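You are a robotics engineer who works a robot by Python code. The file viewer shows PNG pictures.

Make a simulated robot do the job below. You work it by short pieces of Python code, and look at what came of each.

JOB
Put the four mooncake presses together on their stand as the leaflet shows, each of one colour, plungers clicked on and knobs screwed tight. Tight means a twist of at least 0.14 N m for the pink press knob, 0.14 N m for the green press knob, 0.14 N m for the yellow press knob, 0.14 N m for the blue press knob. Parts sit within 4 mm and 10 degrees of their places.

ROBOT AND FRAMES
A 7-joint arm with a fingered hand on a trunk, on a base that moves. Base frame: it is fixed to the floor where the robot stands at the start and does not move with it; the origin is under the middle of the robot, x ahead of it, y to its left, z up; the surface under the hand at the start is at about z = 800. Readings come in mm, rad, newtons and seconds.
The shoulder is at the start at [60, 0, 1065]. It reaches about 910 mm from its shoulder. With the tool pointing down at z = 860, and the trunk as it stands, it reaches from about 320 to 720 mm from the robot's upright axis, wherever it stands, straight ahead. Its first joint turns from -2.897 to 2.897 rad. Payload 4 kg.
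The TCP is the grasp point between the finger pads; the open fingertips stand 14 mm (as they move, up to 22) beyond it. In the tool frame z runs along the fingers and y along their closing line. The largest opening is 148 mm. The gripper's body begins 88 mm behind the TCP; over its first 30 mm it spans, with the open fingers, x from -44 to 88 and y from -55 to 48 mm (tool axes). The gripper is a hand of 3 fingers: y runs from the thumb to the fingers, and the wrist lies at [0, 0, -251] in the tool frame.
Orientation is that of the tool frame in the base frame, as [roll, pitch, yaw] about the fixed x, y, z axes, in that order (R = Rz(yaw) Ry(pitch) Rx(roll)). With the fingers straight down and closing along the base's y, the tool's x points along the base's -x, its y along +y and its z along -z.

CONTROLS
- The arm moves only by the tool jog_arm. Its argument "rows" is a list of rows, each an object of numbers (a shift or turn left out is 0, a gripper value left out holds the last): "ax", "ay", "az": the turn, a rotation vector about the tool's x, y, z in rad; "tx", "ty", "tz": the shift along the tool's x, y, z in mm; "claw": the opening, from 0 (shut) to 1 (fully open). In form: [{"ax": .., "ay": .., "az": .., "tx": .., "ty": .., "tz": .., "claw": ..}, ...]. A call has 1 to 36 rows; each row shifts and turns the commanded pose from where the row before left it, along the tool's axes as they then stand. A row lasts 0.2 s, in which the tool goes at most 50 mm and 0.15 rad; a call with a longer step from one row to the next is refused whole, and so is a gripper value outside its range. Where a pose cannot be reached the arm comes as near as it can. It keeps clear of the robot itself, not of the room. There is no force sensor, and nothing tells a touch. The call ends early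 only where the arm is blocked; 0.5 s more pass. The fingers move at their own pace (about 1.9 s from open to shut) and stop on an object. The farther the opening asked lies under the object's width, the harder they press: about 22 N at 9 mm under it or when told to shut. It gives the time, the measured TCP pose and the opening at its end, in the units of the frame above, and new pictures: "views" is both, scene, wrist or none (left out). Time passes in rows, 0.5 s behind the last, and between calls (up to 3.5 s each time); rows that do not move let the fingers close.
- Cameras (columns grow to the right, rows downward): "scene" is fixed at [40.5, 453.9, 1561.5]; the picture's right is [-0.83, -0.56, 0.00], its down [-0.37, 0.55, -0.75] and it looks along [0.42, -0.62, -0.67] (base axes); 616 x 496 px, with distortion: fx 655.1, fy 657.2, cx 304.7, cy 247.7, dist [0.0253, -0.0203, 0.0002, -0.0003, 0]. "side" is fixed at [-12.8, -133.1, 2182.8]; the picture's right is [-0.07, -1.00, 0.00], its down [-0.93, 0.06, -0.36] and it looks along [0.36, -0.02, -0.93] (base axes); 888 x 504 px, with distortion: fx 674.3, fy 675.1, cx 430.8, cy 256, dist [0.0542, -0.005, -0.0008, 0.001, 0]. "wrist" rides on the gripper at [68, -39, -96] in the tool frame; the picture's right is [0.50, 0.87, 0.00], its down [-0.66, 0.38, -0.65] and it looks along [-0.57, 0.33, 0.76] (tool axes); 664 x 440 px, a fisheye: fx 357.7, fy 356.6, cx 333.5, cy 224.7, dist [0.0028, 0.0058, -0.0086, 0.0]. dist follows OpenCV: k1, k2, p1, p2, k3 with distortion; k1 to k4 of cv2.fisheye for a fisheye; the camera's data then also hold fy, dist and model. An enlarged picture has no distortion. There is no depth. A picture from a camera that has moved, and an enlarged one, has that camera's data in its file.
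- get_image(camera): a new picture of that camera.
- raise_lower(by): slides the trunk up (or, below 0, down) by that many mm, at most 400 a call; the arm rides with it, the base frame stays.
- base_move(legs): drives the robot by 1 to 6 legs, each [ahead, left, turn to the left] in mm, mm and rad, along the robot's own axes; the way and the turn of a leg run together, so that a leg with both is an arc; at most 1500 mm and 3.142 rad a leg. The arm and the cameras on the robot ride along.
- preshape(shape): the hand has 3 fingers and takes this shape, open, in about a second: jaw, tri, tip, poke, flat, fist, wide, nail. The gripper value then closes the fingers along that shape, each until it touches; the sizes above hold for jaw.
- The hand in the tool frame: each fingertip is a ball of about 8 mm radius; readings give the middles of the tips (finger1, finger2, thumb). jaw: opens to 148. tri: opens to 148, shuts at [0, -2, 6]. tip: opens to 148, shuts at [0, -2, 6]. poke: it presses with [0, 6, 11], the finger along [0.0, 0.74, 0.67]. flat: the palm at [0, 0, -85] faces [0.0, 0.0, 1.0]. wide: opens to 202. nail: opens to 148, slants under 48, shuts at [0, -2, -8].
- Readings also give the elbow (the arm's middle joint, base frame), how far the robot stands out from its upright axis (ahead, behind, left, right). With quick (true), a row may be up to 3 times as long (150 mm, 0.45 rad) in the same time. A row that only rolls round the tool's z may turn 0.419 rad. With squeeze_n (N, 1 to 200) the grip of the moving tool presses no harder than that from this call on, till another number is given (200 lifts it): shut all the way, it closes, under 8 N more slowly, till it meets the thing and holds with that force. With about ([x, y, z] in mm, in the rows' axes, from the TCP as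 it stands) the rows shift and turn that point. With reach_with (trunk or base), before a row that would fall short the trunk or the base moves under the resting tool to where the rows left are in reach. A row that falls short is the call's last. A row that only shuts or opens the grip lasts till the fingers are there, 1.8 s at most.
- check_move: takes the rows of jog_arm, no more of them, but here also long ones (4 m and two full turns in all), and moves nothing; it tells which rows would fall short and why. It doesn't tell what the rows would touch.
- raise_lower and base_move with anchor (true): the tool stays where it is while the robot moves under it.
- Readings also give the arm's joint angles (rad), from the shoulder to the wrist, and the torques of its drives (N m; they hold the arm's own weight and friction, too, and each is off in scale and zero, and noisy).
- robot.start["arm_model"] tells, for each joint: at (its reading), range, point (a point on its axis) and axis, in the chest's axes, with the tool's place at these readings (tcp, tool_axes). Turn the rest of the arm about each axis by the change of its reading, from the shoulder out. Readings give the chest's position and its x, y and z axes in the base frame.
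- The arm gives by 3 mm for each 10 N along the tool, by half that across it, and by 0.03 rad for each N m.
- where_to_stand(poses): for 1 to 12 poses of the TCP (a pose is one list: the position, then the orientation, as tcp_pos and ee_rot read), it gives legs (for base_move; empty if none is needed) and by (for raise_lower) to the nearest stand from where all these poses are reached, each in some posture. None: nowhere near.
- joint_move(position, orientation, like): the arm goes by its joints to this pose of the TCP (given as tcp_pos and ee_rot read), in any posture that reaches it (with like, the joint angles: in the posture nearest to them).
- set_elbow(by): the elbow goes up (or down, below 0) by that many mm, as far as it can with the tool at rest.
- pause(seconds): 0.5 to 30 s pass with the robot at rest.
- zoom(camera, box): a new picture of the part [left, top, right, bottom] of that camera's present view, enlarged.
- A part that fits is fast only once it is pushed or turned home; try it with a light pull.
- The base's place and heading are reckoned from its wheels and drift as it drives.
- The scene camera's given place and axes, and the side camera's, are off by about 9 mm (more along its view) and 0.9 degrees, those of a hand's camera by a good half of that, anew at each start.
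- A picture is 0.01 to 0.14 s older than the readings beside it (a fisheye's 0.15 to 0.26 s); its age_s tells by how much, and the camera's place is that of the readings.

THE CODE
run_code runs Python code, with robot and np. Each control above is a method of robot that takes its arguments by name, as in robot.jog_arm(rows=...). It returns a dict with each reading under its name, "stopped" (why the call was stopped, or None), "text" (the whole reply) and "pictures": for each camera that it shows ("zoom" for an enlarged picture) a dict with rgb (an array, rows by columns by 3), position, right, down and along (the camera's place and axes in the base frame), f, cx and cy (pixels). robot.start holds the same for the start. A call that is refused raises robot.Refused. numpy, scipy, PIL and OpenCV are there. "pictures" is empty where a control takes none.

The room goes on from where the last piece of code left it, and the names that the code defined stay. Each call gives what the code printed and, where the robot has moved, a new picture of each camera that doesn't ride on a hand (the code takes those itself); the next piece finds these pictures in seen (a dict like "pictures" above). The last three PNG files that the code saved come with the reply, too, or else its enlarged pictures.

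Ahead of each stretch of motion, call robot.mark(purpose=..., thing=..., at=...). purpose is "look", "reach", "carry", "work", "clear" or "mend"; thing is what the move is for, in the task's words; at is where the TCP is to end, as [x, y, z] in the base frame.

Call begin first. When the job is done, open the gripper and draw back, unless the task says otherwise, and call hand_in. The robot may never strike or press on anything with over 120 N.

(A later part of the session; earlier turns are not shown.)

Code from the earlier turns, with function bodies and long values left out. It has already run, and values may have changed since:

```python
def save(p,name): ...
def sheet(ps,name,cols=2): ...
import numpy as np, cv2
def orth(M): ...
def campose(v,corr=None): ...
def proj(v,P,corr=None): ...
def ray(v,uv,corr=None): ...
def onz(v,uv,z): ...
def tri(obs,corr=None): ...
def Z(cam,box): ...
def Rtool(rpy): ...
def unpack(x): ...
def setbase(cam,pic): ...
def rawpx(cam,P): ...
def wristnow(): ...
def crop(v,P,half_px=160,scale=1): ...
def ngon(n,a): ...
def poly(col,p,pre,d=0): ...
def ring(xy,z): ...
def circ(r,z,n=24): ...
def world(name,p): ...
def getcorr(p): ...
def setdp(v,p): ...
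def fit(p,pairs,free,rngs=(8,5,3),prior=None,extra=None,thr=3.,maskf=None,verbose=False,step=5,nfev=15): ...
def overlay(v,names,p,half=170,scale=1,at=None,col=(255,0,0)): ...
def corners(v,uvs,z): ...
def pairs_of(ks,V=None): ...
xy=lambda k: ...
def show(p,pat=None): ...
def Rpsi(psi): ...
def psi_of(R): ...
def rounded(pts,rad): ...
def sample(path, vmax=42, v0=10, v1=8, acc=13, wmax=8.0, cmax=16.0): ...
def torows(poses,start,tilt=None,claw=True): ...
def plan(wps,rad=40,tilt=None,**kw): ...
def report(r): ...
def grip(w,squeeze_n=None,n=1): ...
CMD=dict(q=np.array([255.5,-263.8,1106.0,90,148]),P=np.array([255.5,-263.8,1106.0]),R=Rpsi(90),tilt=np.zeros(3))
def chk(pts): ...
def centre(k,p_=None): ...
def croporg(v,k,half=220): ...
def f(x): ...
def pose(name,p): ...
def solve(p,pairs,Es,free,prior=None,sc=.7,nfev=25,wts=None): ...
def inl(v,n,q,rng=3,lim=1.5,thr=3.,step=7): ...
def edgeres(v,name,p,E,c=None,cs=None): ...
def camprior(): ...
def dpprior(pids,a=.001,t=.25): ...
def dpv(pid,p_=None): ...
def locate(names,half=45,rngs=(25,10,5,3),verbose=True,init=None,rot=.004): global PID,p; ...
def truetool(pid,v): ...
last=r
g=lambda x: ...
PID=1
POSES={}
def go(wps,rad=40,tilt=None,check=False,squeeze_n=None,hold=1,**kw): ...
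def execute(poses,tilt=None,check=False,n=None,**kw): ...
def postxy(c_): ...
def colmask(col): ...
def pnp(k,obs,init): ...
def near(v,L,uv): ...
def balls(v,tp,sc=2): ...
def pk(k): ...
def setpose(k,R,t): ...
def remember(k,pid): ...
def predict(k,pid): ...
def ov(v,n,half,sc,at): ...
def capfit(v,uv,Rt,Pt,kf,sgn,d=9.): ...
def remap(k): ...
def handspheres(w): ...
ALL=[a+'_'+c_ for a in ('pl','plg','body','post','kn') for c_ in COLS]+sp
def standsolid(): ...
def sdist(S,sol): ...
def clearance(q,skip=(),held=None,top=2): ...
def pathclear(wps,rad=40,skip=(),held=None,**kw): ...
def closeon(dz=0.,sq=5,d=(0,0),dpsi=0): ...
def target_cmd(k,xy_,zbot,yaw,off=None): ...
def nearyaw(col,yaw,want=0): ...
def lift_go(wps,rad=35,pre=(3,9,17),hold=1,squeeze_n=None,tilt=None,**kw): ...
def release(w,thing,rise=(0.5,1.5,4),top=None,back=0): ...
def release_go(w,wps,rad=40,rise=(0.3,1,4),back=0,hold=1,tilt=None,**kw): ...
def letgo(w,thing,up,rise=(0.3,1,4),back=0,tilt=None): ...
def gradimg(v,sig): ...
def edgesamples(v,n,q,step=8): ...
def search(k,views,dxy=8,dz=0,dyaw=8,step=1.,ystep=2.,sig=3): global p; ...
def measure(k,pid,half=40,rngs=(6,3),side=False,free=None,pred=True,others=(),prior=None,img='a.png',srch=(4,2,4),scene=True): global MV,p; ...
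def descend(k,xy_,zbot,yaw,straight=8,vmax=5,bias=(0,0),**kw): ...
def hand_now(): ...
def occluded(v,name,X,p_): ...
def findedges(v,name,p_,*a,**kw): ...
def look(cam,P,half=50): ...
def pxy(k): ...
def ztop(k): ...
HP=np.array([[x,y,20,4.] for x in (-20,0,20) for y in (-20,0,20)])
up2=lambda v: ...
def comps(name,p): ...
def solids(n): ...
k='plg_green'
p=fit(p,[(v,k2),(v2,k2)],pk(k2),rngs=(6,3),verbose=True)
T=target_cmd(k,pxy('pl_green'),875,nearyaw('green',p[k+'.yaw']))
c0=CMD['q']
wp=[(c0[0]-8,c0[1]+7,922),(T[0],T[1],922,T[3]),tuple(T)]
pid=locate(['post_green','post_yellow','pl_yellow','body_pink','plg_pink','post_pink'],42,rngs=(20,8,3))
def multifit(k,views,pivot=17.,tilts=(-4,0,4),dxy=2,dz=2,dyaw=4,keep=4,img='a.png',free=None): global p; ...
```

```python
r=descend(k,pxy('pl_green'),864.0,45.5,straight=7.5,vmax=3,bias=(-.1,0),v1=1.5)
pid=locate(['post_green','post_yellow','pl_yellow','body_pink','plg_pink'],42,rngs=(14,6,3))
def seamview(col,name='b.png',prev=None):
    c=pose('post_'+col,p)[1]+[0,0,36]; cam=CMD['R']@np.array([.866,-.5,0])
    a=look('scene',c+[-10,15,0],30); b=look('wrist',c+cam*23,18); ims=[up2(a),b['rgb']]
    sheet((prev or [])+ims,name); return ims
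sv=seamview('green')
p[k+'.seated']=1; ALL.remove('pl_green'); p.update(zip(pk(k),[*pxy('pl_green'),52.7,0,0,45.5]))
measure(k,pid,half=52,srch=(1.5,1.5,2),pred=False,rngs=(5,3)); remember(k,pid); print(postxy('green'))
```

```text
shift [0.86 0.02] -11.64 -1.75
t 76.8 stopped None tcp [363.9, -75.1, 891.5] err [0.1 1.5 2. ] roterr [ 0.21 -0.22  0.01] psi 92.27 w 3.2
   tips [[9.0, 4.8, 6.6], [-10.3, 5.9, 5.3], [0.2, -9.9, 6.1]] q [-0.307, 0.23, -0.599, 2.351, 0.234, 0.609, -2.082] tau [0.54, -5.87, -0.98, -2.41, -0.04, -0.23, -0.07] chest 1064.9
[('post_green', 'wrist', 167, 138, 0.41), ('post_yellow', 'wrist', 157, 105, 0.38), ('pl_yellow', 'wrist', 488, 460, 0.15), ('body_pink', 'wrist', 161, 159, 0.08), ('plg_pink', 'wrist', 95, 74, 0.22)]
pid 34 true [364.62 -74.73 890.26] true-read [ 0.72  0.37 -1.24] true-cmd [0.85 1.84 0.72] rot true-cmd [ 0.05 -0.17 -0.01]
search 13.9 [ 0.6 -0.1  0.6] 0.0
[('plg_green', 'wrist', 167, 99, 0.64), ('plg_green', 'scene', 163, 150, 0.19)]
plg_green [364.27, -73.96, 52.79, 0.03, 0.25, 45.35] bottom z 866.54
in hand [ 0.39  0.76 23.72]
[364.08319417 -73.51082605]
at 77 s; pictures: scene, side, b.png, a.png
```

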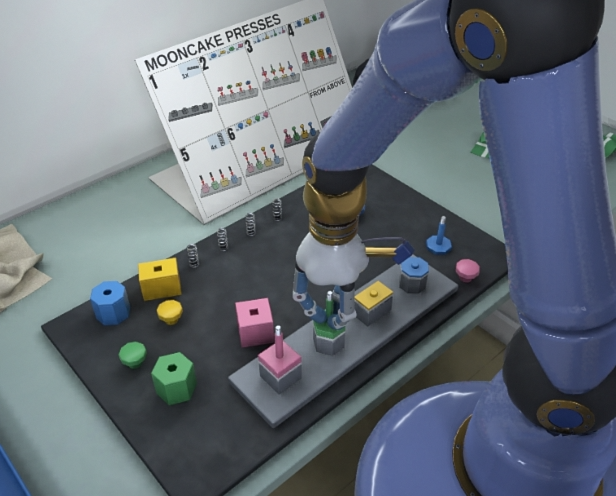

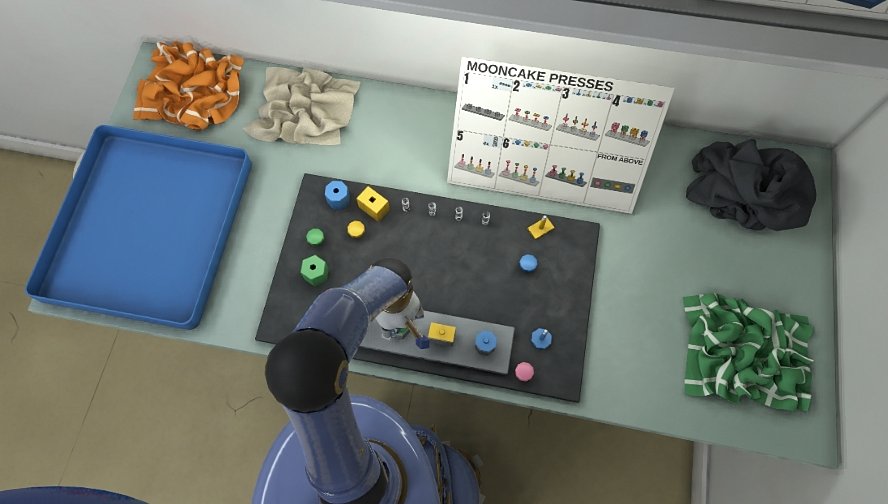

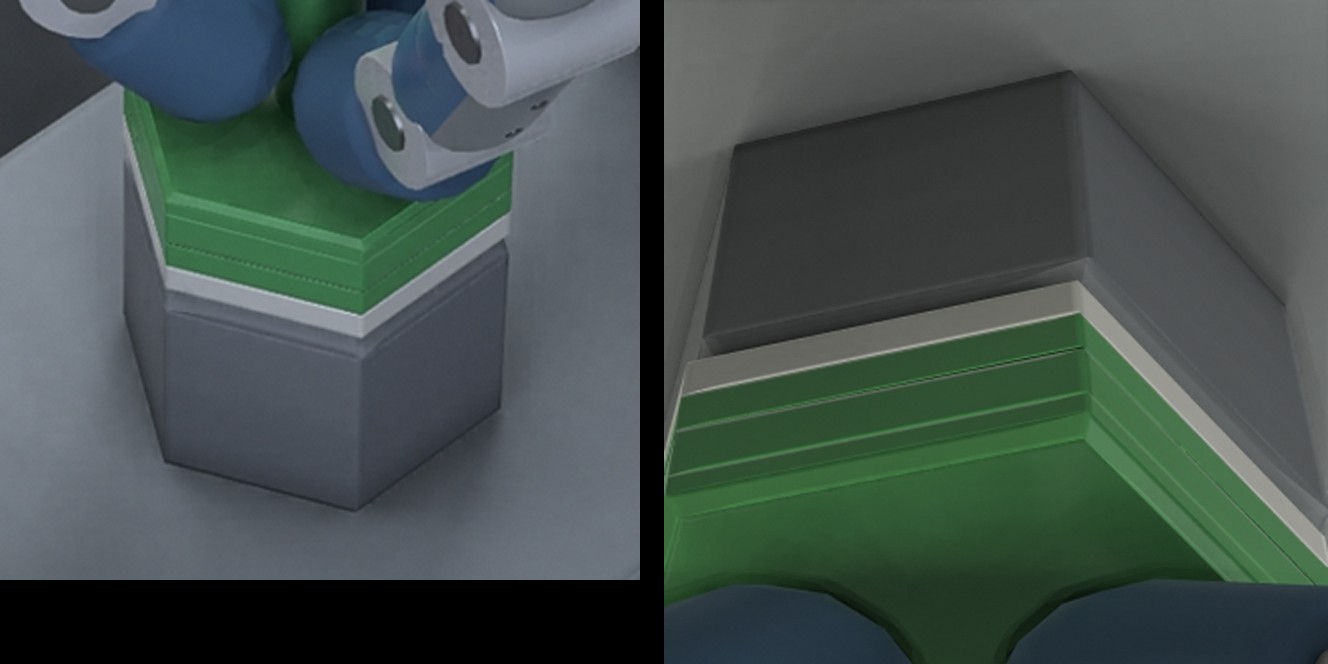

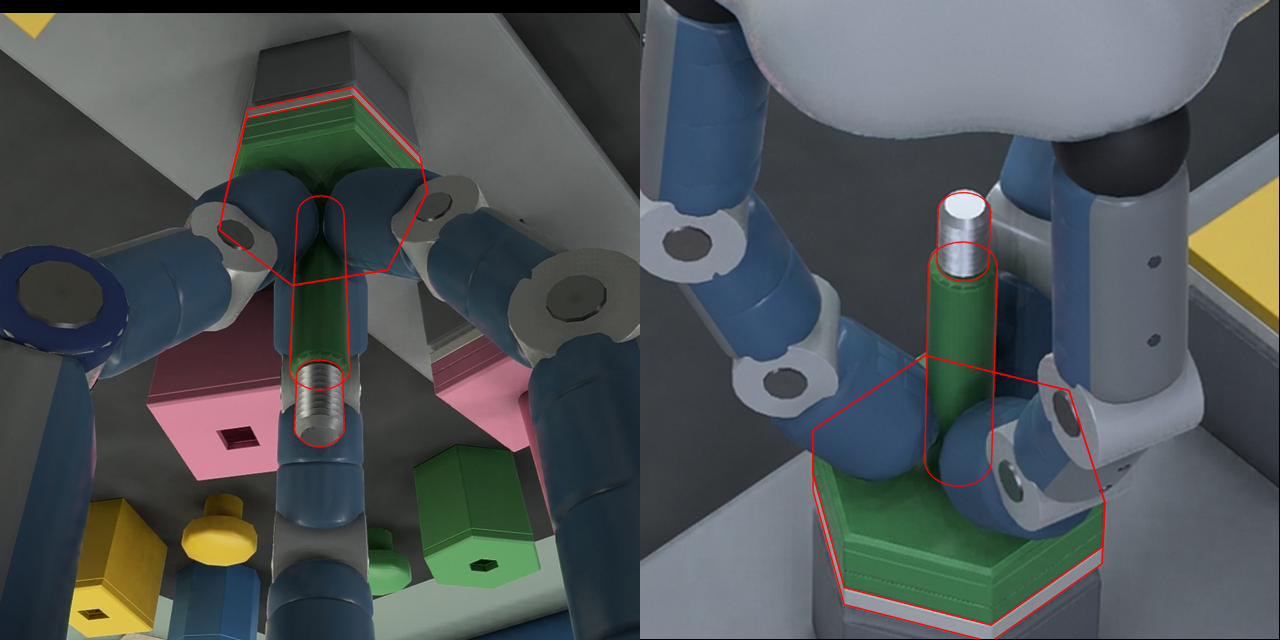

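```python
def press_pull(k,col,zpress,zpull):
    c0=CMD['q'].copy(); robot.mark(purpose='work',thing=col+' plunger',at=[c0[0],c0[1],zpress])
    zs=list(np.linspace(c0[2],zpress,4)[1:])+[zpress,zpress]+list(np.linspace(zpress,zpull,5)[1:])+[zpull]
    return execute([[c0[0],c0[1],z,c0[3],0] for z in zs])
r=press_pull(k,'green',883.5,894.3)
pid=locate(['post_green','post_yellow','pl_yellow','body_pink','plg_pink'],42,rngs=(14,6,3))
sv2=seamview('green',prev=sv)
measure(k,pid,half=52,srch=(1.5,2,2),rngs=(5,3)); print(postxy('green'))
```

```text
t 79.1 stopped None tcp [363.3, -75.5, 893.9] err [-0.5  1.1 -0.4] roterr [ 0.21 -0.16  0.01] psi 92.27 w 3.9
   tips [[9.3, 4.5, 5.3], [-9.5, 7.7, 7.5], [0.2, -9.9, 6.1]] q [-0.309, 0.22, -0.599, 2.347, 0.22, 0.62, -2.07] tau [0.88, -6.6, -1.16, -3.71, 0.01, -0.08, -0.12] chest 1064.8
[('post_green', 'wrist', 178, 142, 0.47), ('post_yellow', 'wrist', 152, 102, 0.45), ('pl_yellow', 'wrist', 501, 478, 0.14), ('body_pink', 'wrist', 160, 158, 0.08), ('plg_pink', 'wrist', 106, 84, 0.26)]
pid 35 true [364.5  -75.08 893.39] true-read [ 1.2   0.42 -0.51] true-cmd [ 0.73  1.5  -0.91] rot true-cmd [-0.   -0.09 -0.  ]
search 11.9 [-0.1 -0.1  0.1] 2.0
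[('plg_green', 'wrist', 176, 118, 0.47), ('plg_green', 'scene', 166, 150, 0.33)]
plg_green [363.26, -73.8, 55.54, 0.22, 3.0, 47.18] bottom z 869.29
[364.08319417 -73.51082605]
at 79 s; pictures: scene, side, b.png, a.png
```

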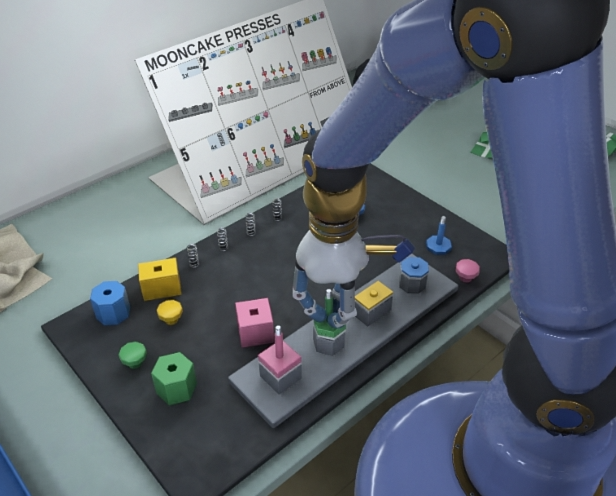

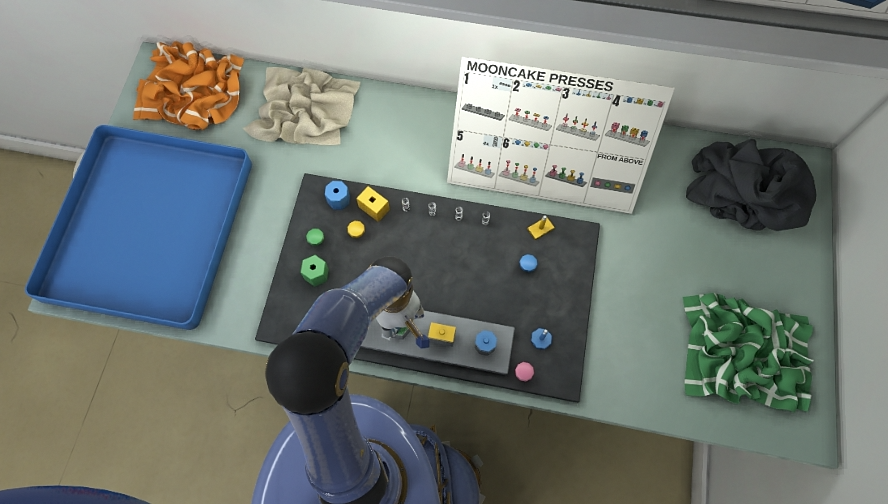

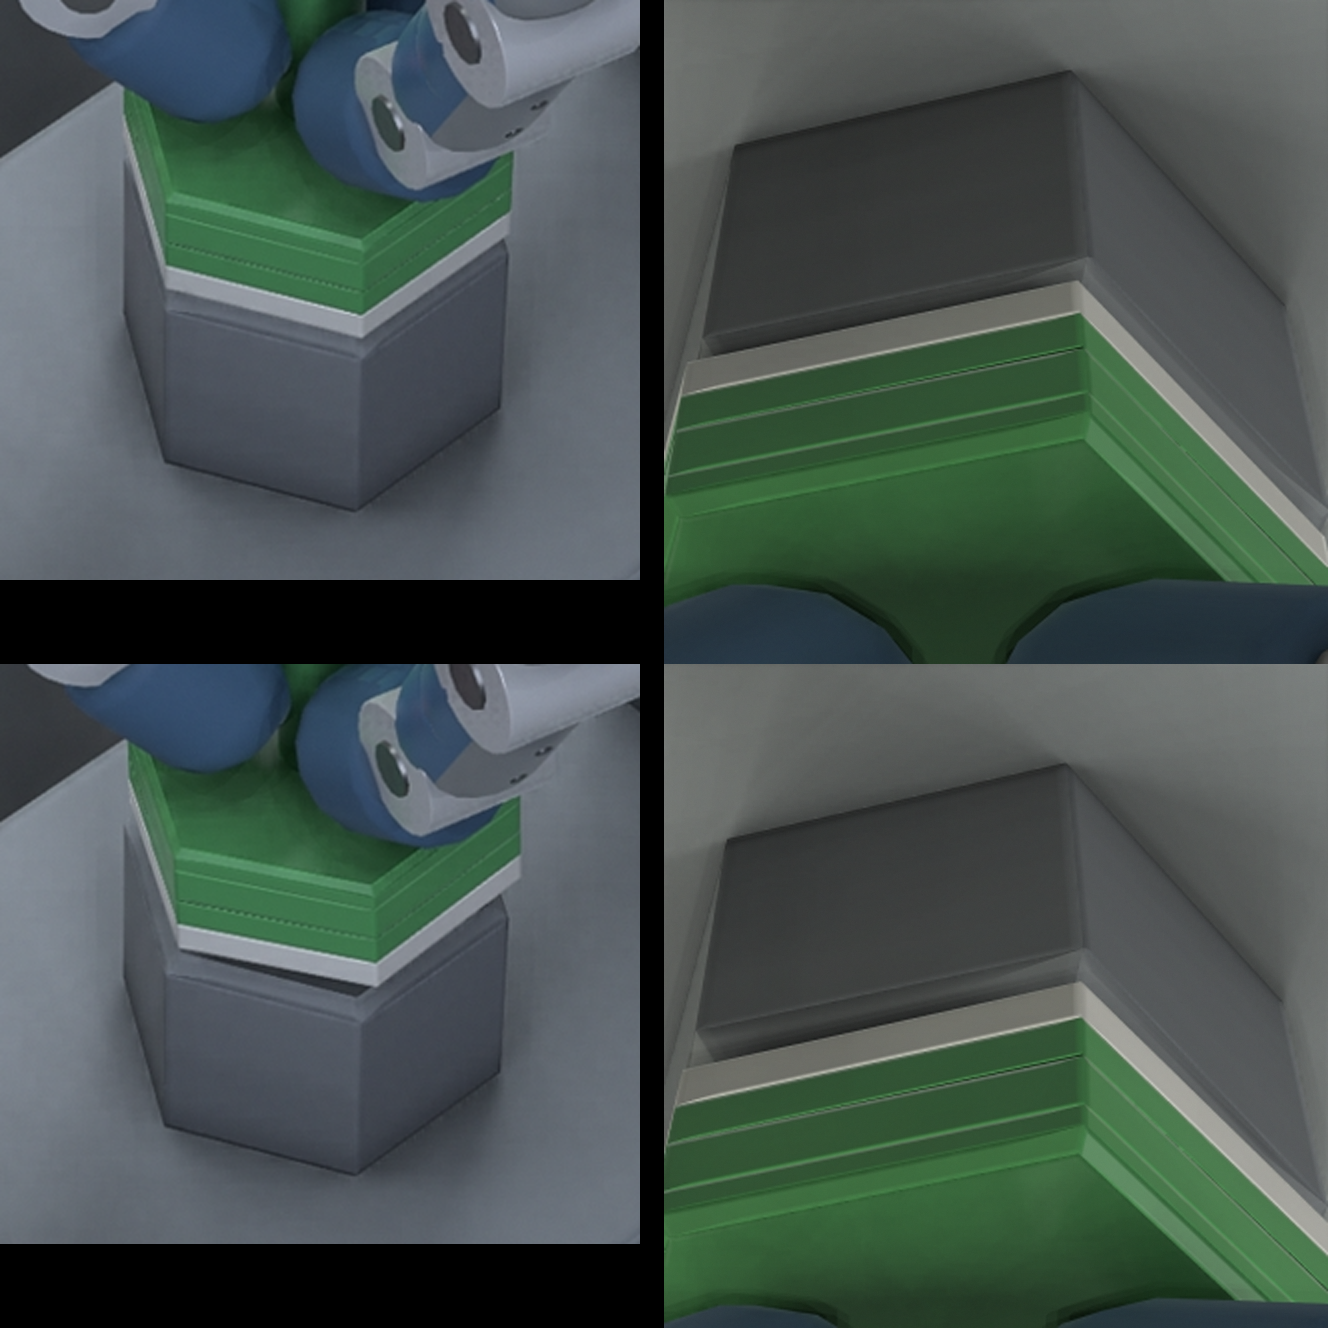

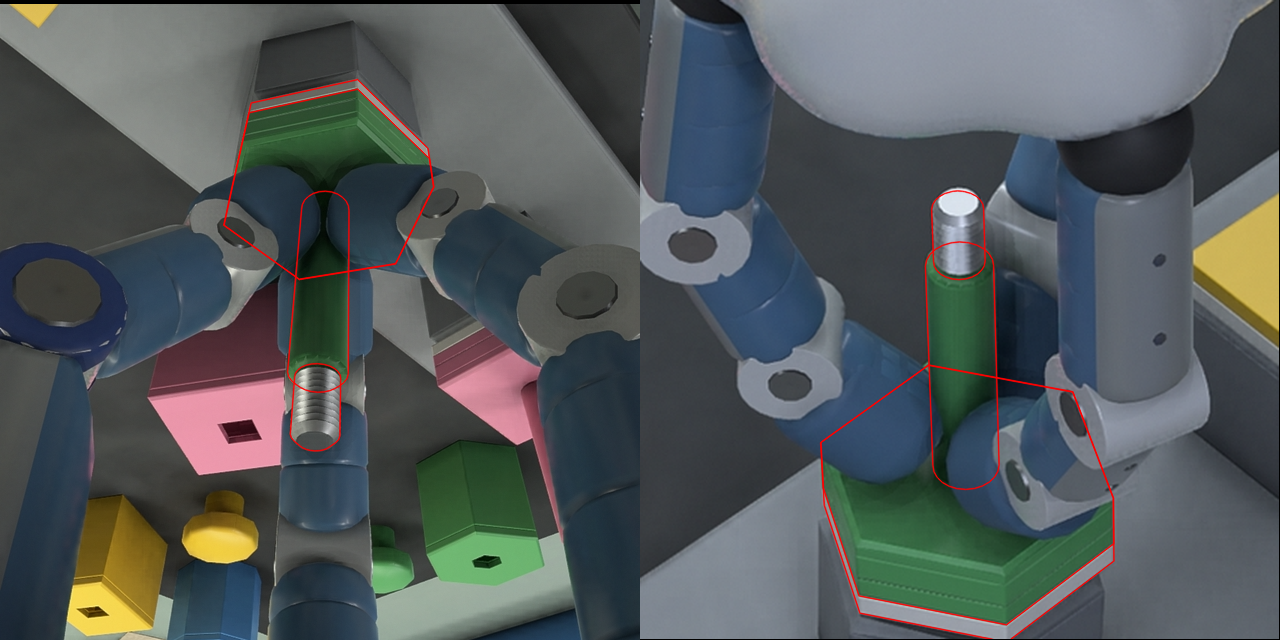

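```python
La=Z('side',[435,45,690,225]); Lb=Z('scene',[125,0,385,230]); sheet([La,Lb],'a.png')
```

```text
at 79 s; pictures: a.png
```

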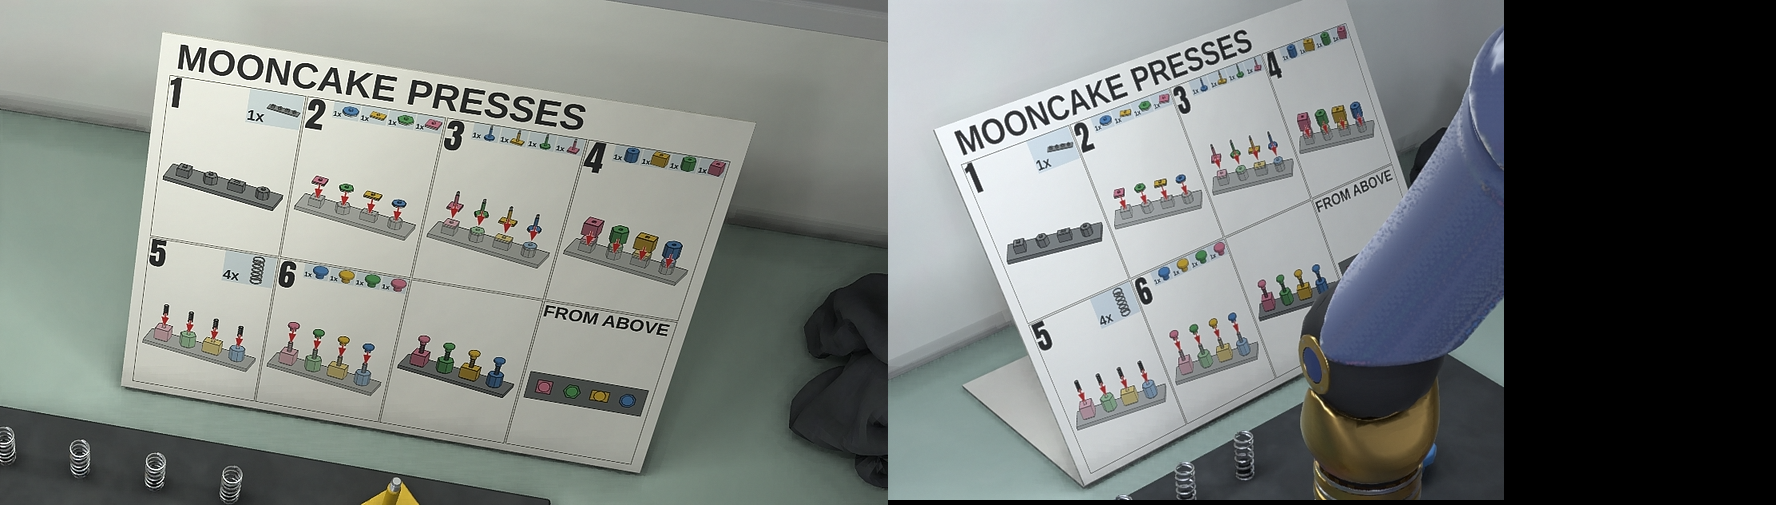

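```python
BL=tri([(La,(121,385)),(Lb,(1084-888,484))])[0]; TL=tri([(La,(163,32)),(Lb,(934-888,130))])[0]; BR=onz(La,(640,471),BL[2])
print(BL,TL,BR)
LN=np.cross(BR-BL,TL-BL); LN/=np.linalg.norm(LN); LN*=np.sign(-LN[0])
_cl0=clearance
def clearance(q,skip=(),held=None,top=2):
    out=_cl0(q,skip,held,top=9); S=handspheres(q[4] if q[4]>0 else 10); W=S[:,:3]@Rpsi(q[3]).T+np.array(q[:3])
    u=(BR-BL)/np.linalg.norm(BR-BL); s=(W-BL)@u; ds=np.maximum(0,np.maximum(-s,s-np.linalg.norm(BR-BL)))
    out.append((float(round((np.hypot(np.abs((W-BL)@LN),ds)-S[:,3]).min(),1)),'leaflet'))
    return sorted(out)[:top]
c0=CMD['q'].copy()
robot.mark(purpose='carry',thing='green plunger',at=[c0[0],c0[1],890.3])
r=go([(c0[0]+.2,c0[1]+.3,890.2,c0[3]-.5)],vmax=2.5,v0=2,v1=1.5,acc=1)
pid=locate(['post_green','post_yellow','pl_yellow','body_pink','plg_pink'],42,rngs=(14,6,3))
p.update(zip(pk(k),[*postxy('green'),52.7,0,0,45.5]))
measure(k,pid,half=52,srch=(1.5,2,2),rngs=(5,3),pred=False); print(postxy('green'))
print(clearance(np.array([*pxy('plg_yellow'),838.5,58,30]),top=4))
```

```text
[ 708.05929664 -196.06324134  808.16257164] [ 854.88938284 -234.40733318 1065.66237824] [ 603.49395753 -603.44465066  808.16257164]
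t 80.4 stopped None tcp [364.1, -74.5, 890.9] err [0.1 1.8 0.7] roterr [ 0.27 -0.16 -0.01] psi 91.75 w 4.7
   tips [[9.3, 4.5, 5.3], [-8.4, 6.3, 6.9], [0.2, -9.9, 6.1]] q [-0.304, 0.23, -0.595, 2.351, 0.234, 0.609, -2.073] tau [0.7, -6.34, -1.02, -2.92, -0.05, -0.15, -0.06] chest 1064.9
[('post_green', 'wrist', 184, 146, 0.48), ('post_yellow', 'wrist', 147, 94, 0.39), ('pl_yellow', 'wrist', 490, 463, 0.13), ('body_pink', 'wrist', 161, 160, 0.07), ('plg_pink', 'wrist', 99, 79, 0.14)]
pid 36 true [364.67 -74.77 890.22] true-read [ 0.57 -0.27 -0.68] true-cmd [0.7  1.5  0.02] rot true-cmd [ 0.04 -0.12 -0.01]
search 14.2 [-0.1 -0.1  0.8] 2.0
[('plg_green', 'wrist', 173, 114, 0.55), ('plg_green', 'scene', 161, 149, 0.18)]
plg_green [364.17, -73.64, 52.83, 0.04, 0.3, 47.0] bottom z 866.58
[364.08319417 -73.51082605]
[(3.7, 'plg_yellow'), (38.9, 'kn_blue'), (43.3, 'leaflet'), (73.1, 'sp4')]
at 80 s; pictures: scene, side, a.png
```

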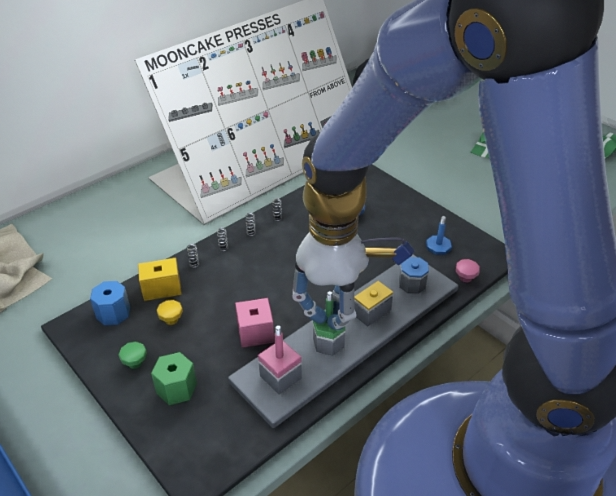

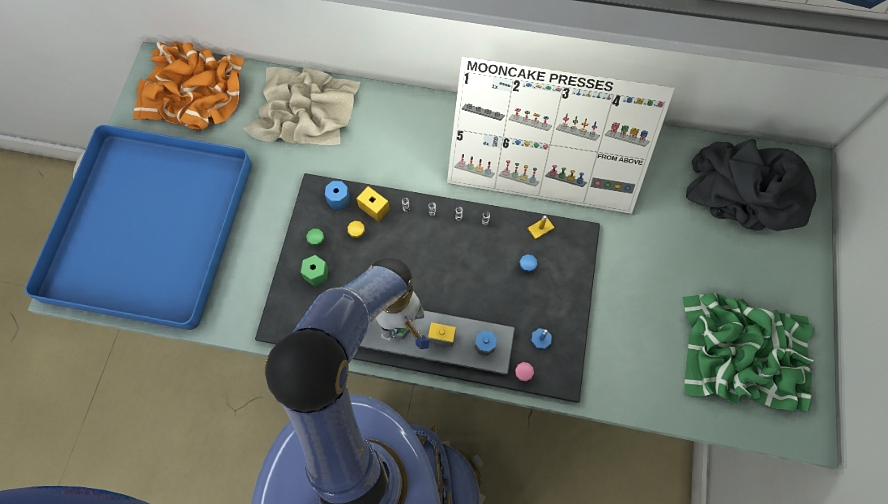

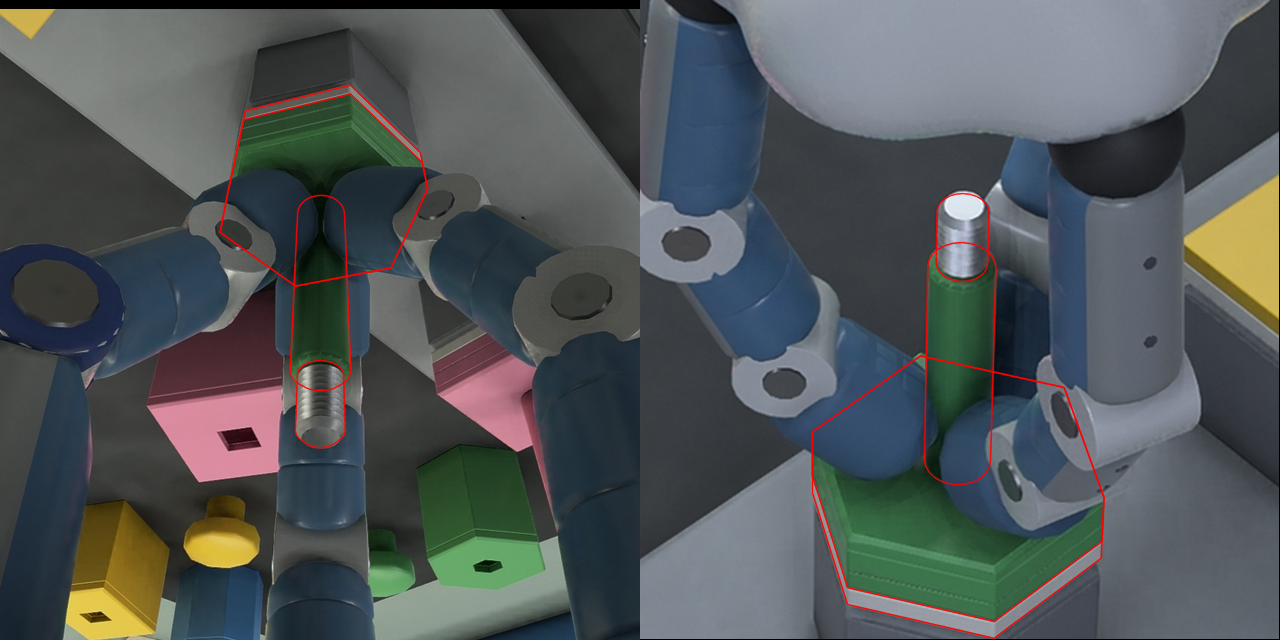

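```python
r=letgo(30,'green plunger',945,rise=(1,2.5,6))
k='plg_yellow'; aim=pxy(k); OFF=np.array([1.6,1.9,-0.4]); t_=aim-OFF[:2]; c0=CMD['q']
wp=[(c0[0],c0[1],966),(*t_,925,58,30),(*t_,838.8)]
print(pathclear(wp,[15,40]))
robot.mark(purpose='reach',thing='yellow plunger',at=[*t_,838.8])
r=go(wp,[15,40],v0=20,v1=3,acc=10,vmax=46)
pid=locate(['plg_yellow','kn_blue'],48,rngs=(20,8,3))
print(aim)
k2='plg_green'; v=look('scene',centre(k2),55); v2=look('side',centre(k2),55)
p=fit(p,[(v,k2),(v2,k2)],pk(k2),rngs=(6,3),verbose=True); show(p,[k2])
P=CMD['P']; sheet([look('scene',P+[0,0,5],50),look('wrist',P+[0,0,0],50)],'a.png')
```

```text
t 82.8 stopped None tcp [364.5, -75.7, 943.6] err [ 0.5  0.6 -1.4] roterr [ 0.15 -0.17 -0.01] psi 91.75 w 29.6
   tips [[19.9, 11.3, 6.0], [-19.7, 11.3, 6.2], [-0.2, -23.7, 6.4]] q [-0.36, 0.086, -0.627, 2.292, 0.077, 0.778, -1.923] tau [1.12, -5.62, -0.56, -4.24, -0.12, -0.1, -0.13] chest 1064.8
[(3.6, 'plg_yellow', [577.0, -396.0, 838.0]), (11.2, 'plg_green', [366.0, -74.0, 945.0]), (38.9, 'kn_blue', [577.0, -396.0, 838.0]), (43.2, 'leaflet', [577.0, -396.0, 838.0])]
t 86.0 stopped None tcp [575.9, -396.6, 836.9] err [ 0.8  0.8 -1.9] roterr [0.14 0.05 0.17] psi 58.17 w 29.7
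   tips [[19.9, 11.3, 6.0], [-19.7, 11.3, 6.2], [-0.2, -23.7, 6.4]] q [0.489, 1.276, -0.581, 0.628, 0.572, 1.335, -1.843] tau [0.27, -18.3, -3.53, -4.13, -0.09, -0.18, -0.13] chest 1065.1
[('plg_yellow', 'wrist', 244, 183, 0.47)]
pid 37 true [ 577.8  -395.69  836.15] true-read [ 1.9   0.91 -0.75] true-cmd [ 2.75  1.73 -2.65] rot true-cmd [ 0.41  0.7  -0.08]
[ 576.65017757 -395.52147937]
[('plg_green', 'scene', 271, 229, 0.42), ('plg_green', 'side', 122, 104, 0.41)]
{'plg_green.x': 364.24, 'plg_green.y': -73.63, 'plg_green.yaw': 46.9, 'plg_green.dz': 53.29, 'plg_green.rx': -0.46, 'plg_green.ry': -0.36, 'plg_green.seated': 1.0}
at 86 s; pictures: scene, side, a.png
```

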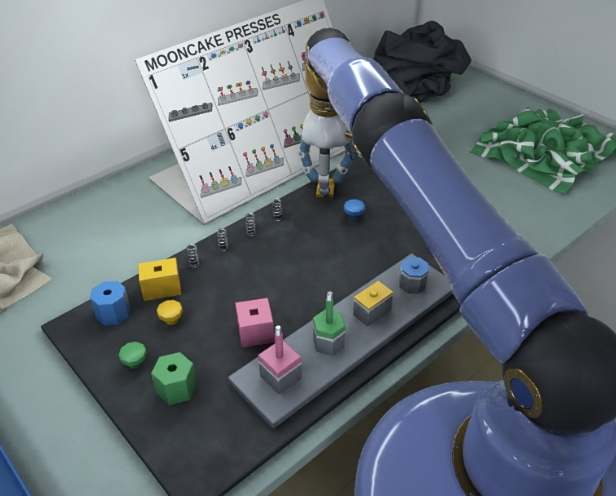

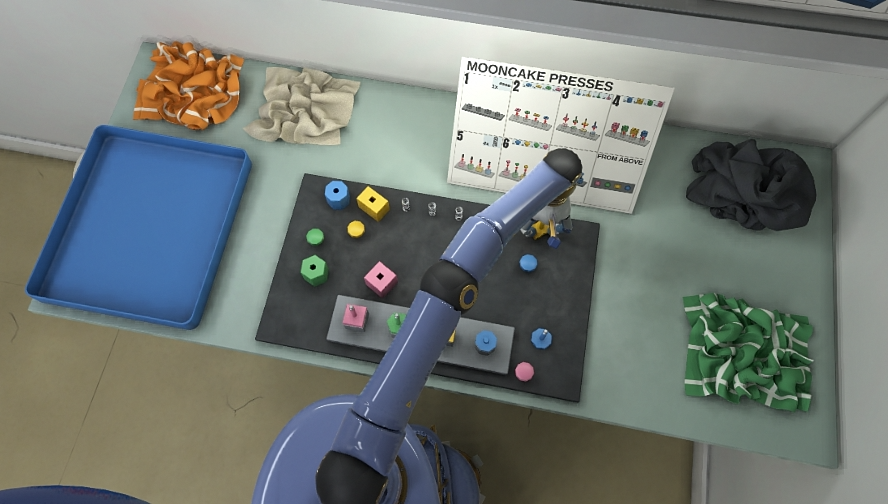

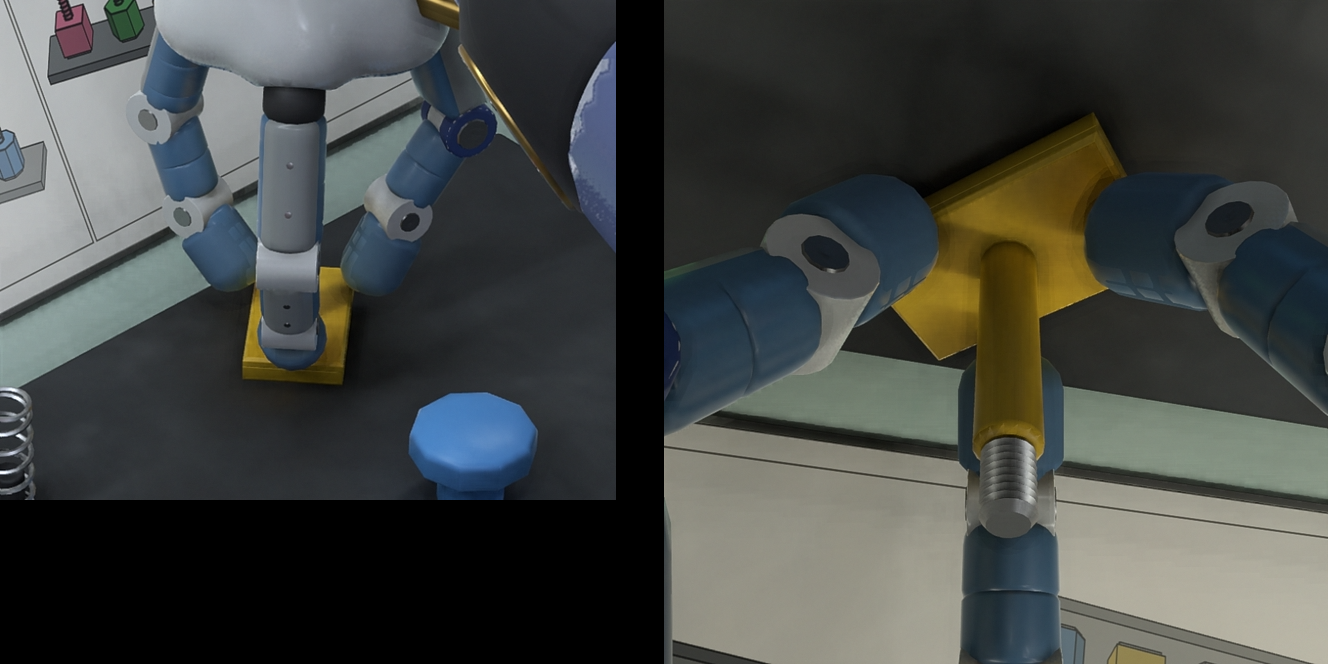

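```python
r=closeon(2.2,10,d=(-.6,0))
def locate_fixed(off=None):
    """no landmarks in view: take the commanded pose plus the usual offset"""
    global PID
    PID+=1; pid=PID; w=wristnow(); w=dict(w); w['cam']='wrist'
    for i in range(6): p['dp%d_%d'%(pid,i)]=0.
    R,P=truetool(pid,w); d=CMD['P']+(OFF if off is None else off)-P
    for i in range(3): p['dp%d_%d'%(pid,i+3)]=d[i]
    POSES[pid]=dict(prs=[],true=truetool(pid,w),cmd=(CMD['R'].copy(),CMD['P'].copy()),last=last); return pid
pid=locate_fixed(np.array([2.0,1.7,-2.]))
p[k+'.dz']=0
measure(k,pid,pred=False,half=48,srch=(3,1,6)); remember(k,pid)
OFF=np.array([0.8,1.3,-0.3])
T=target_cmd(k,pxy('pl_yellow'),875,75.3); print(T)
c0=CMD['q']; wp=[(c0[0]-8,c0[1]+7,922),(T[0],T[1],922,T[3]),tuple(T)]
print(pathclear(wp,[35,22],skip=[k],held=HP)); print(go(wp,[35,22],check=True))
```

```text
t 87.8 stopped None tcp [575.0, -396.2, 839.1] err [ 0.5  1.2 -1.9] roterr [ 0.08 -0.05  0.17] psi 58.17 w 8.1
   tips [[9.2, 4.6, 3.9], [-9.2, 5.5, 5.1], [0.3, -10.9, 5.1]] q [0.489, 1.271, -0.581, 0.63, 0.571, 1.337, -1.845] tau [0.74, -18.17, -3.56, -4.57, -0.06, -0.13, -0.07] chest 1065.1
search 11.8 [-2.3  0.5  0.4] 0.0
[('plg_yellow', 'wrist', 182, 175, 0.22), ('plg_yellow', 'scene', 74, 45, 0.68)]
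plg_yellow [574.58, -395.2, 0.68, 0.15, 1.34, 119.33] bottom z 814.43
in hand [ 1.83 -0.59 24.57]
[ 341.97248733 -163.62173985  899.86762217   14.11722334]
[(5.1, 'pl_yellow', [343.0, -162.0, 900.0]), (14.3, 'post_yellow', [343.0, -162.0, 900.0]), (28.4, 'plg_green', [343.0, -162.0, 900.0]), (42.1, 'pl_blue', [366.0, -186.0, 922.0])]
every row is in reach
fingertips at the last pose, as now bent (base frame): [[345.0, -153.0, 894.0], [349.0, -170.0, 893.0], [331.0, -165.0, 894.0]]
at 88 s; pictures: scene, side, a.png
```

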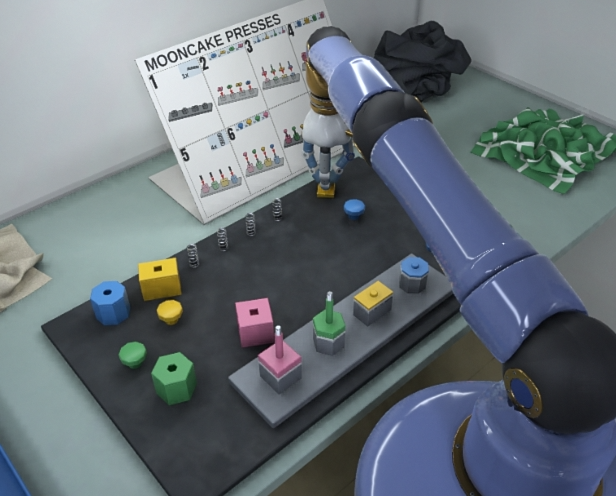

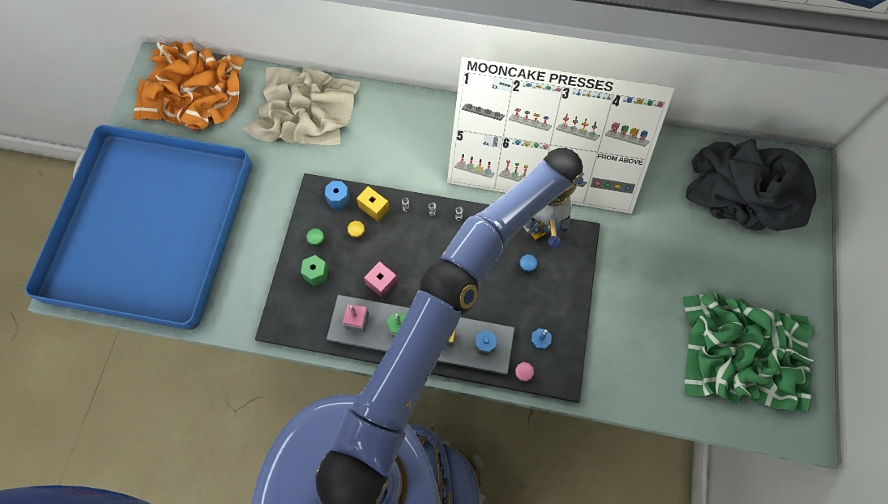

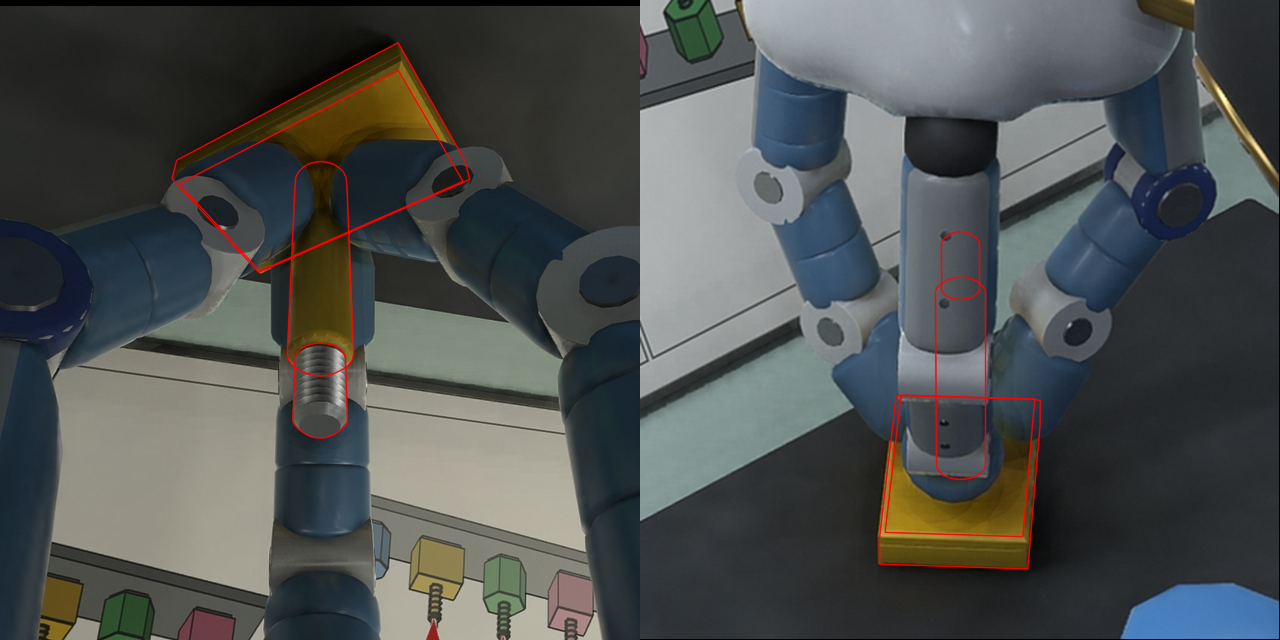

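```python
robot.mark(purpose='carry',thing='yellow plunger',at=[T[0],T[1],T[2]-10])
r=lift_go(wp,[35,22],v1=4,hold=2)
pid=locate(['post_yellow','pl_yellow','post_blue','pl_blue','kn_blue','plg_blue','post_green'],42,rngs=(20,8,3))
def views(k,pid,half=48,side=False):
    global MV
    c=centre(k); vw=look('wrist',c,half); vw['pid']=pid; MV=[vw,look('scene',c,50)]+([look('side',c,50)] if side else []); return MV
predict(k,pid); multifit(k,views(k,pid),tilts=(-4,0,4)); remember(k,pid); print(pxy('pl_yellow'))
```

```text
t 91.3 stopped None tcp [342.3, -162.6, 899.2] err [ 0.3  1.  -0.7] roterr [ 0.19 -0.05  0.05] psi 14.16 w 5.5
   tips [[8.6, 5.1, 6.9], [-9.2, 5.5, 5.1], [-0.7, -11.9, 5.7]] q [-0.428, 0.374, -1.072, 2.304, 0.513, 0.719, -1.26] tau [0.97, -6.44, -3.34, -3.74, -0.1, -0.03, -0.07] chest 1064.5
[('post_yellow', 'wrist', 195, 121, 0.55), ('pl_yellow', 'wrist', 245, 226, 0.23), ('post_blue', 'wrist', 76, 70, 0.22), ('pl_blue', 'wrist', 10, 7, 0.39), ('kn_blue', 'wrist', 69, 54, 0.49), ('plg_blue', 'wrist', 6, 5, 0.08), ('post_green', 'wrist', 127, 112, 0.33)]
pid 39 true [ 341.22 -162.51  897.7 ] true-read [-1.08  0.09 -1.5 ] true-cmd [-0.76  1.11 -2.17] rot true-cmd [ 0.08 -0.05 -0.08]
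 cand 14.1 315 [(183, 172, 0.28), (162, 143, 0.51)] [340.18, -161.03, 58.68, 1.36, 0.62, 74.93]
 cand 13.8 314 [(183, 172, 0.28), (162, 142, 0.52)] [340.18, -161.03, 58.68, 1.36, 0.62, 74.93]
 cand 13.7 218 [(170, 129, 0.36), (126, 89, 0.61)] [340.53, -159.22, 58.97, 3.2, 0.02, 75.84]
 cand 13.5 218 [(167, 131, 0.35), (123, 87, 0.59)] [340.63, -159.26, 58.73, 3.2, 0.07, 75.84]
plg_yellow [340.18, -161.03, 58.68, 1.36, 0.62, 74.93] bottom z 872.43
in hand [ 1.65 -0.68 25.27]
[ 341.75704864 -160.69267639]
at 91 s; pictures: scene, side, a.png
```

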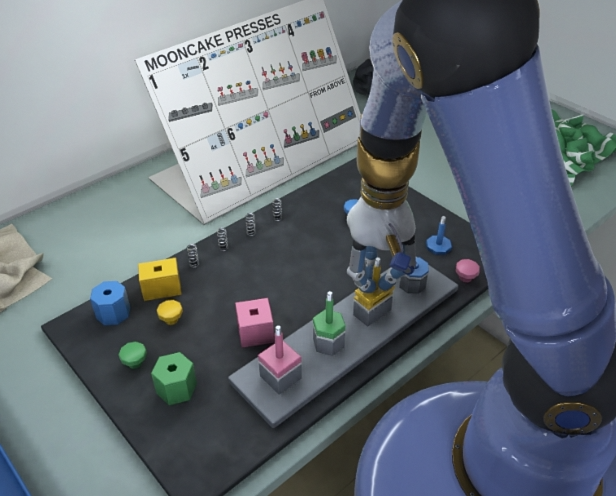

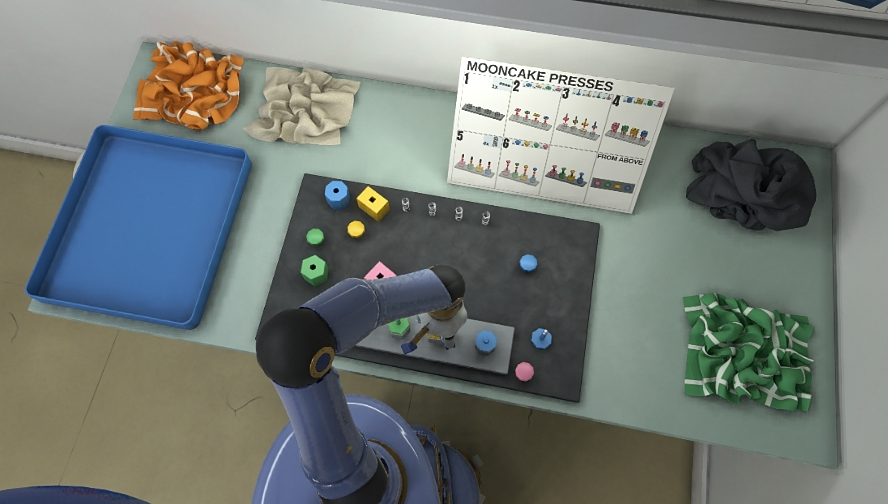

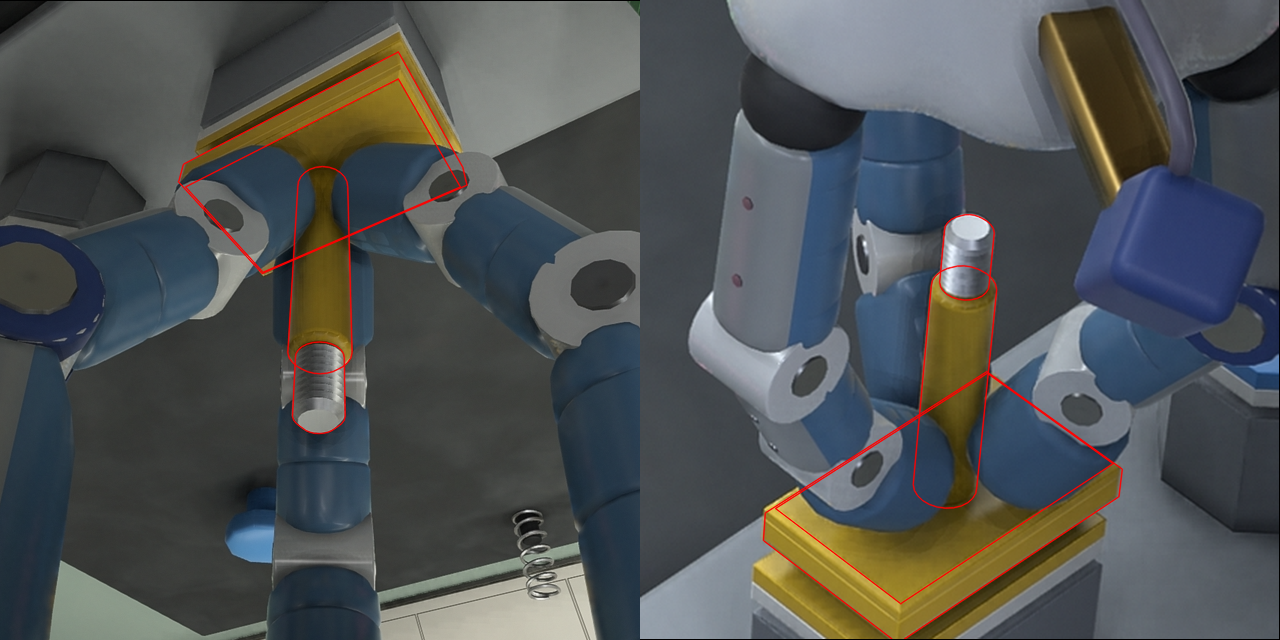

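```python
r=descend(k,pxy('pl_yellow'),864.0,75.2,straight=8,vmax=3,v0=1.8,acc=1.2,v1=1.5)
pid=locate(['post_yellow','post_blue','kn_blue','post_green'],42,rngs=(14,6,3))
sv=seamview('yellow')
p[k+'.seated']=1; ALL.remove('pl_yellow'); p.update(zip(pk(k),[*pxy('pl_yellow'),52.7,0,0,75.2]))
measure(k,pid,half=52,srch=(1.5,1.5,2),pred=False,rngs=(5,3)); remember(k,pid); print(postxy('yellow'))
```

```text
shift [1.59 0.35] -8.43 0.27
t 92.8 stopped None tcp [342.0, -162.6, 892.0] err [-1.6  0.7  0.6] roterr [ 0.19 -0.05 -0.22] psi 14.16 w 6.1
   tips [[9.4, 4.0, 6.3], [-8.9, 3.5, 6.3], [-0.7, -11.2, 5.9]] q [-0.398, 0.396, -1.038, 2.302, 0.541, 0.707, -1.279] tau [0.53, -6.09, -1.89, -3.26, 0.48, -0.41, -0.13] chest 1064.5
[('post_yellow', 'wrist', 183, 145, 0.5), ('post_blue', 'wrist', 63, 43, 0.44), ('kn_blue', 'wrist', 74, 52, 0.31), ('post_green', 'wrist', 121, 68, 0.85)]
pid 40 true [ 342.89 -162.64  889.93] true-read [ 0.89 -0.04 -2.07] true-cmd [-0.66  0.64 -1.5 ] rot true-cmd [-0.05 -0.15 -0.33]
search 17.0 [ 0.6 -1.5 -0.8] 0.0
[('plg_yellow', 'wrist', 188, 102, 0.89), ('plg_yellow', 'scene', 178, 115, 0.61)]
plg_yellow [340.98, -161.0, 53.29, 0.76, 1.1, 75.06] bottom z 867.04
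in hand [ 2.09 -1.51 22.88]
[ 341.47726536 -160.85789076]
at 93 s; pictures: scene, side, b.png, a.png
```

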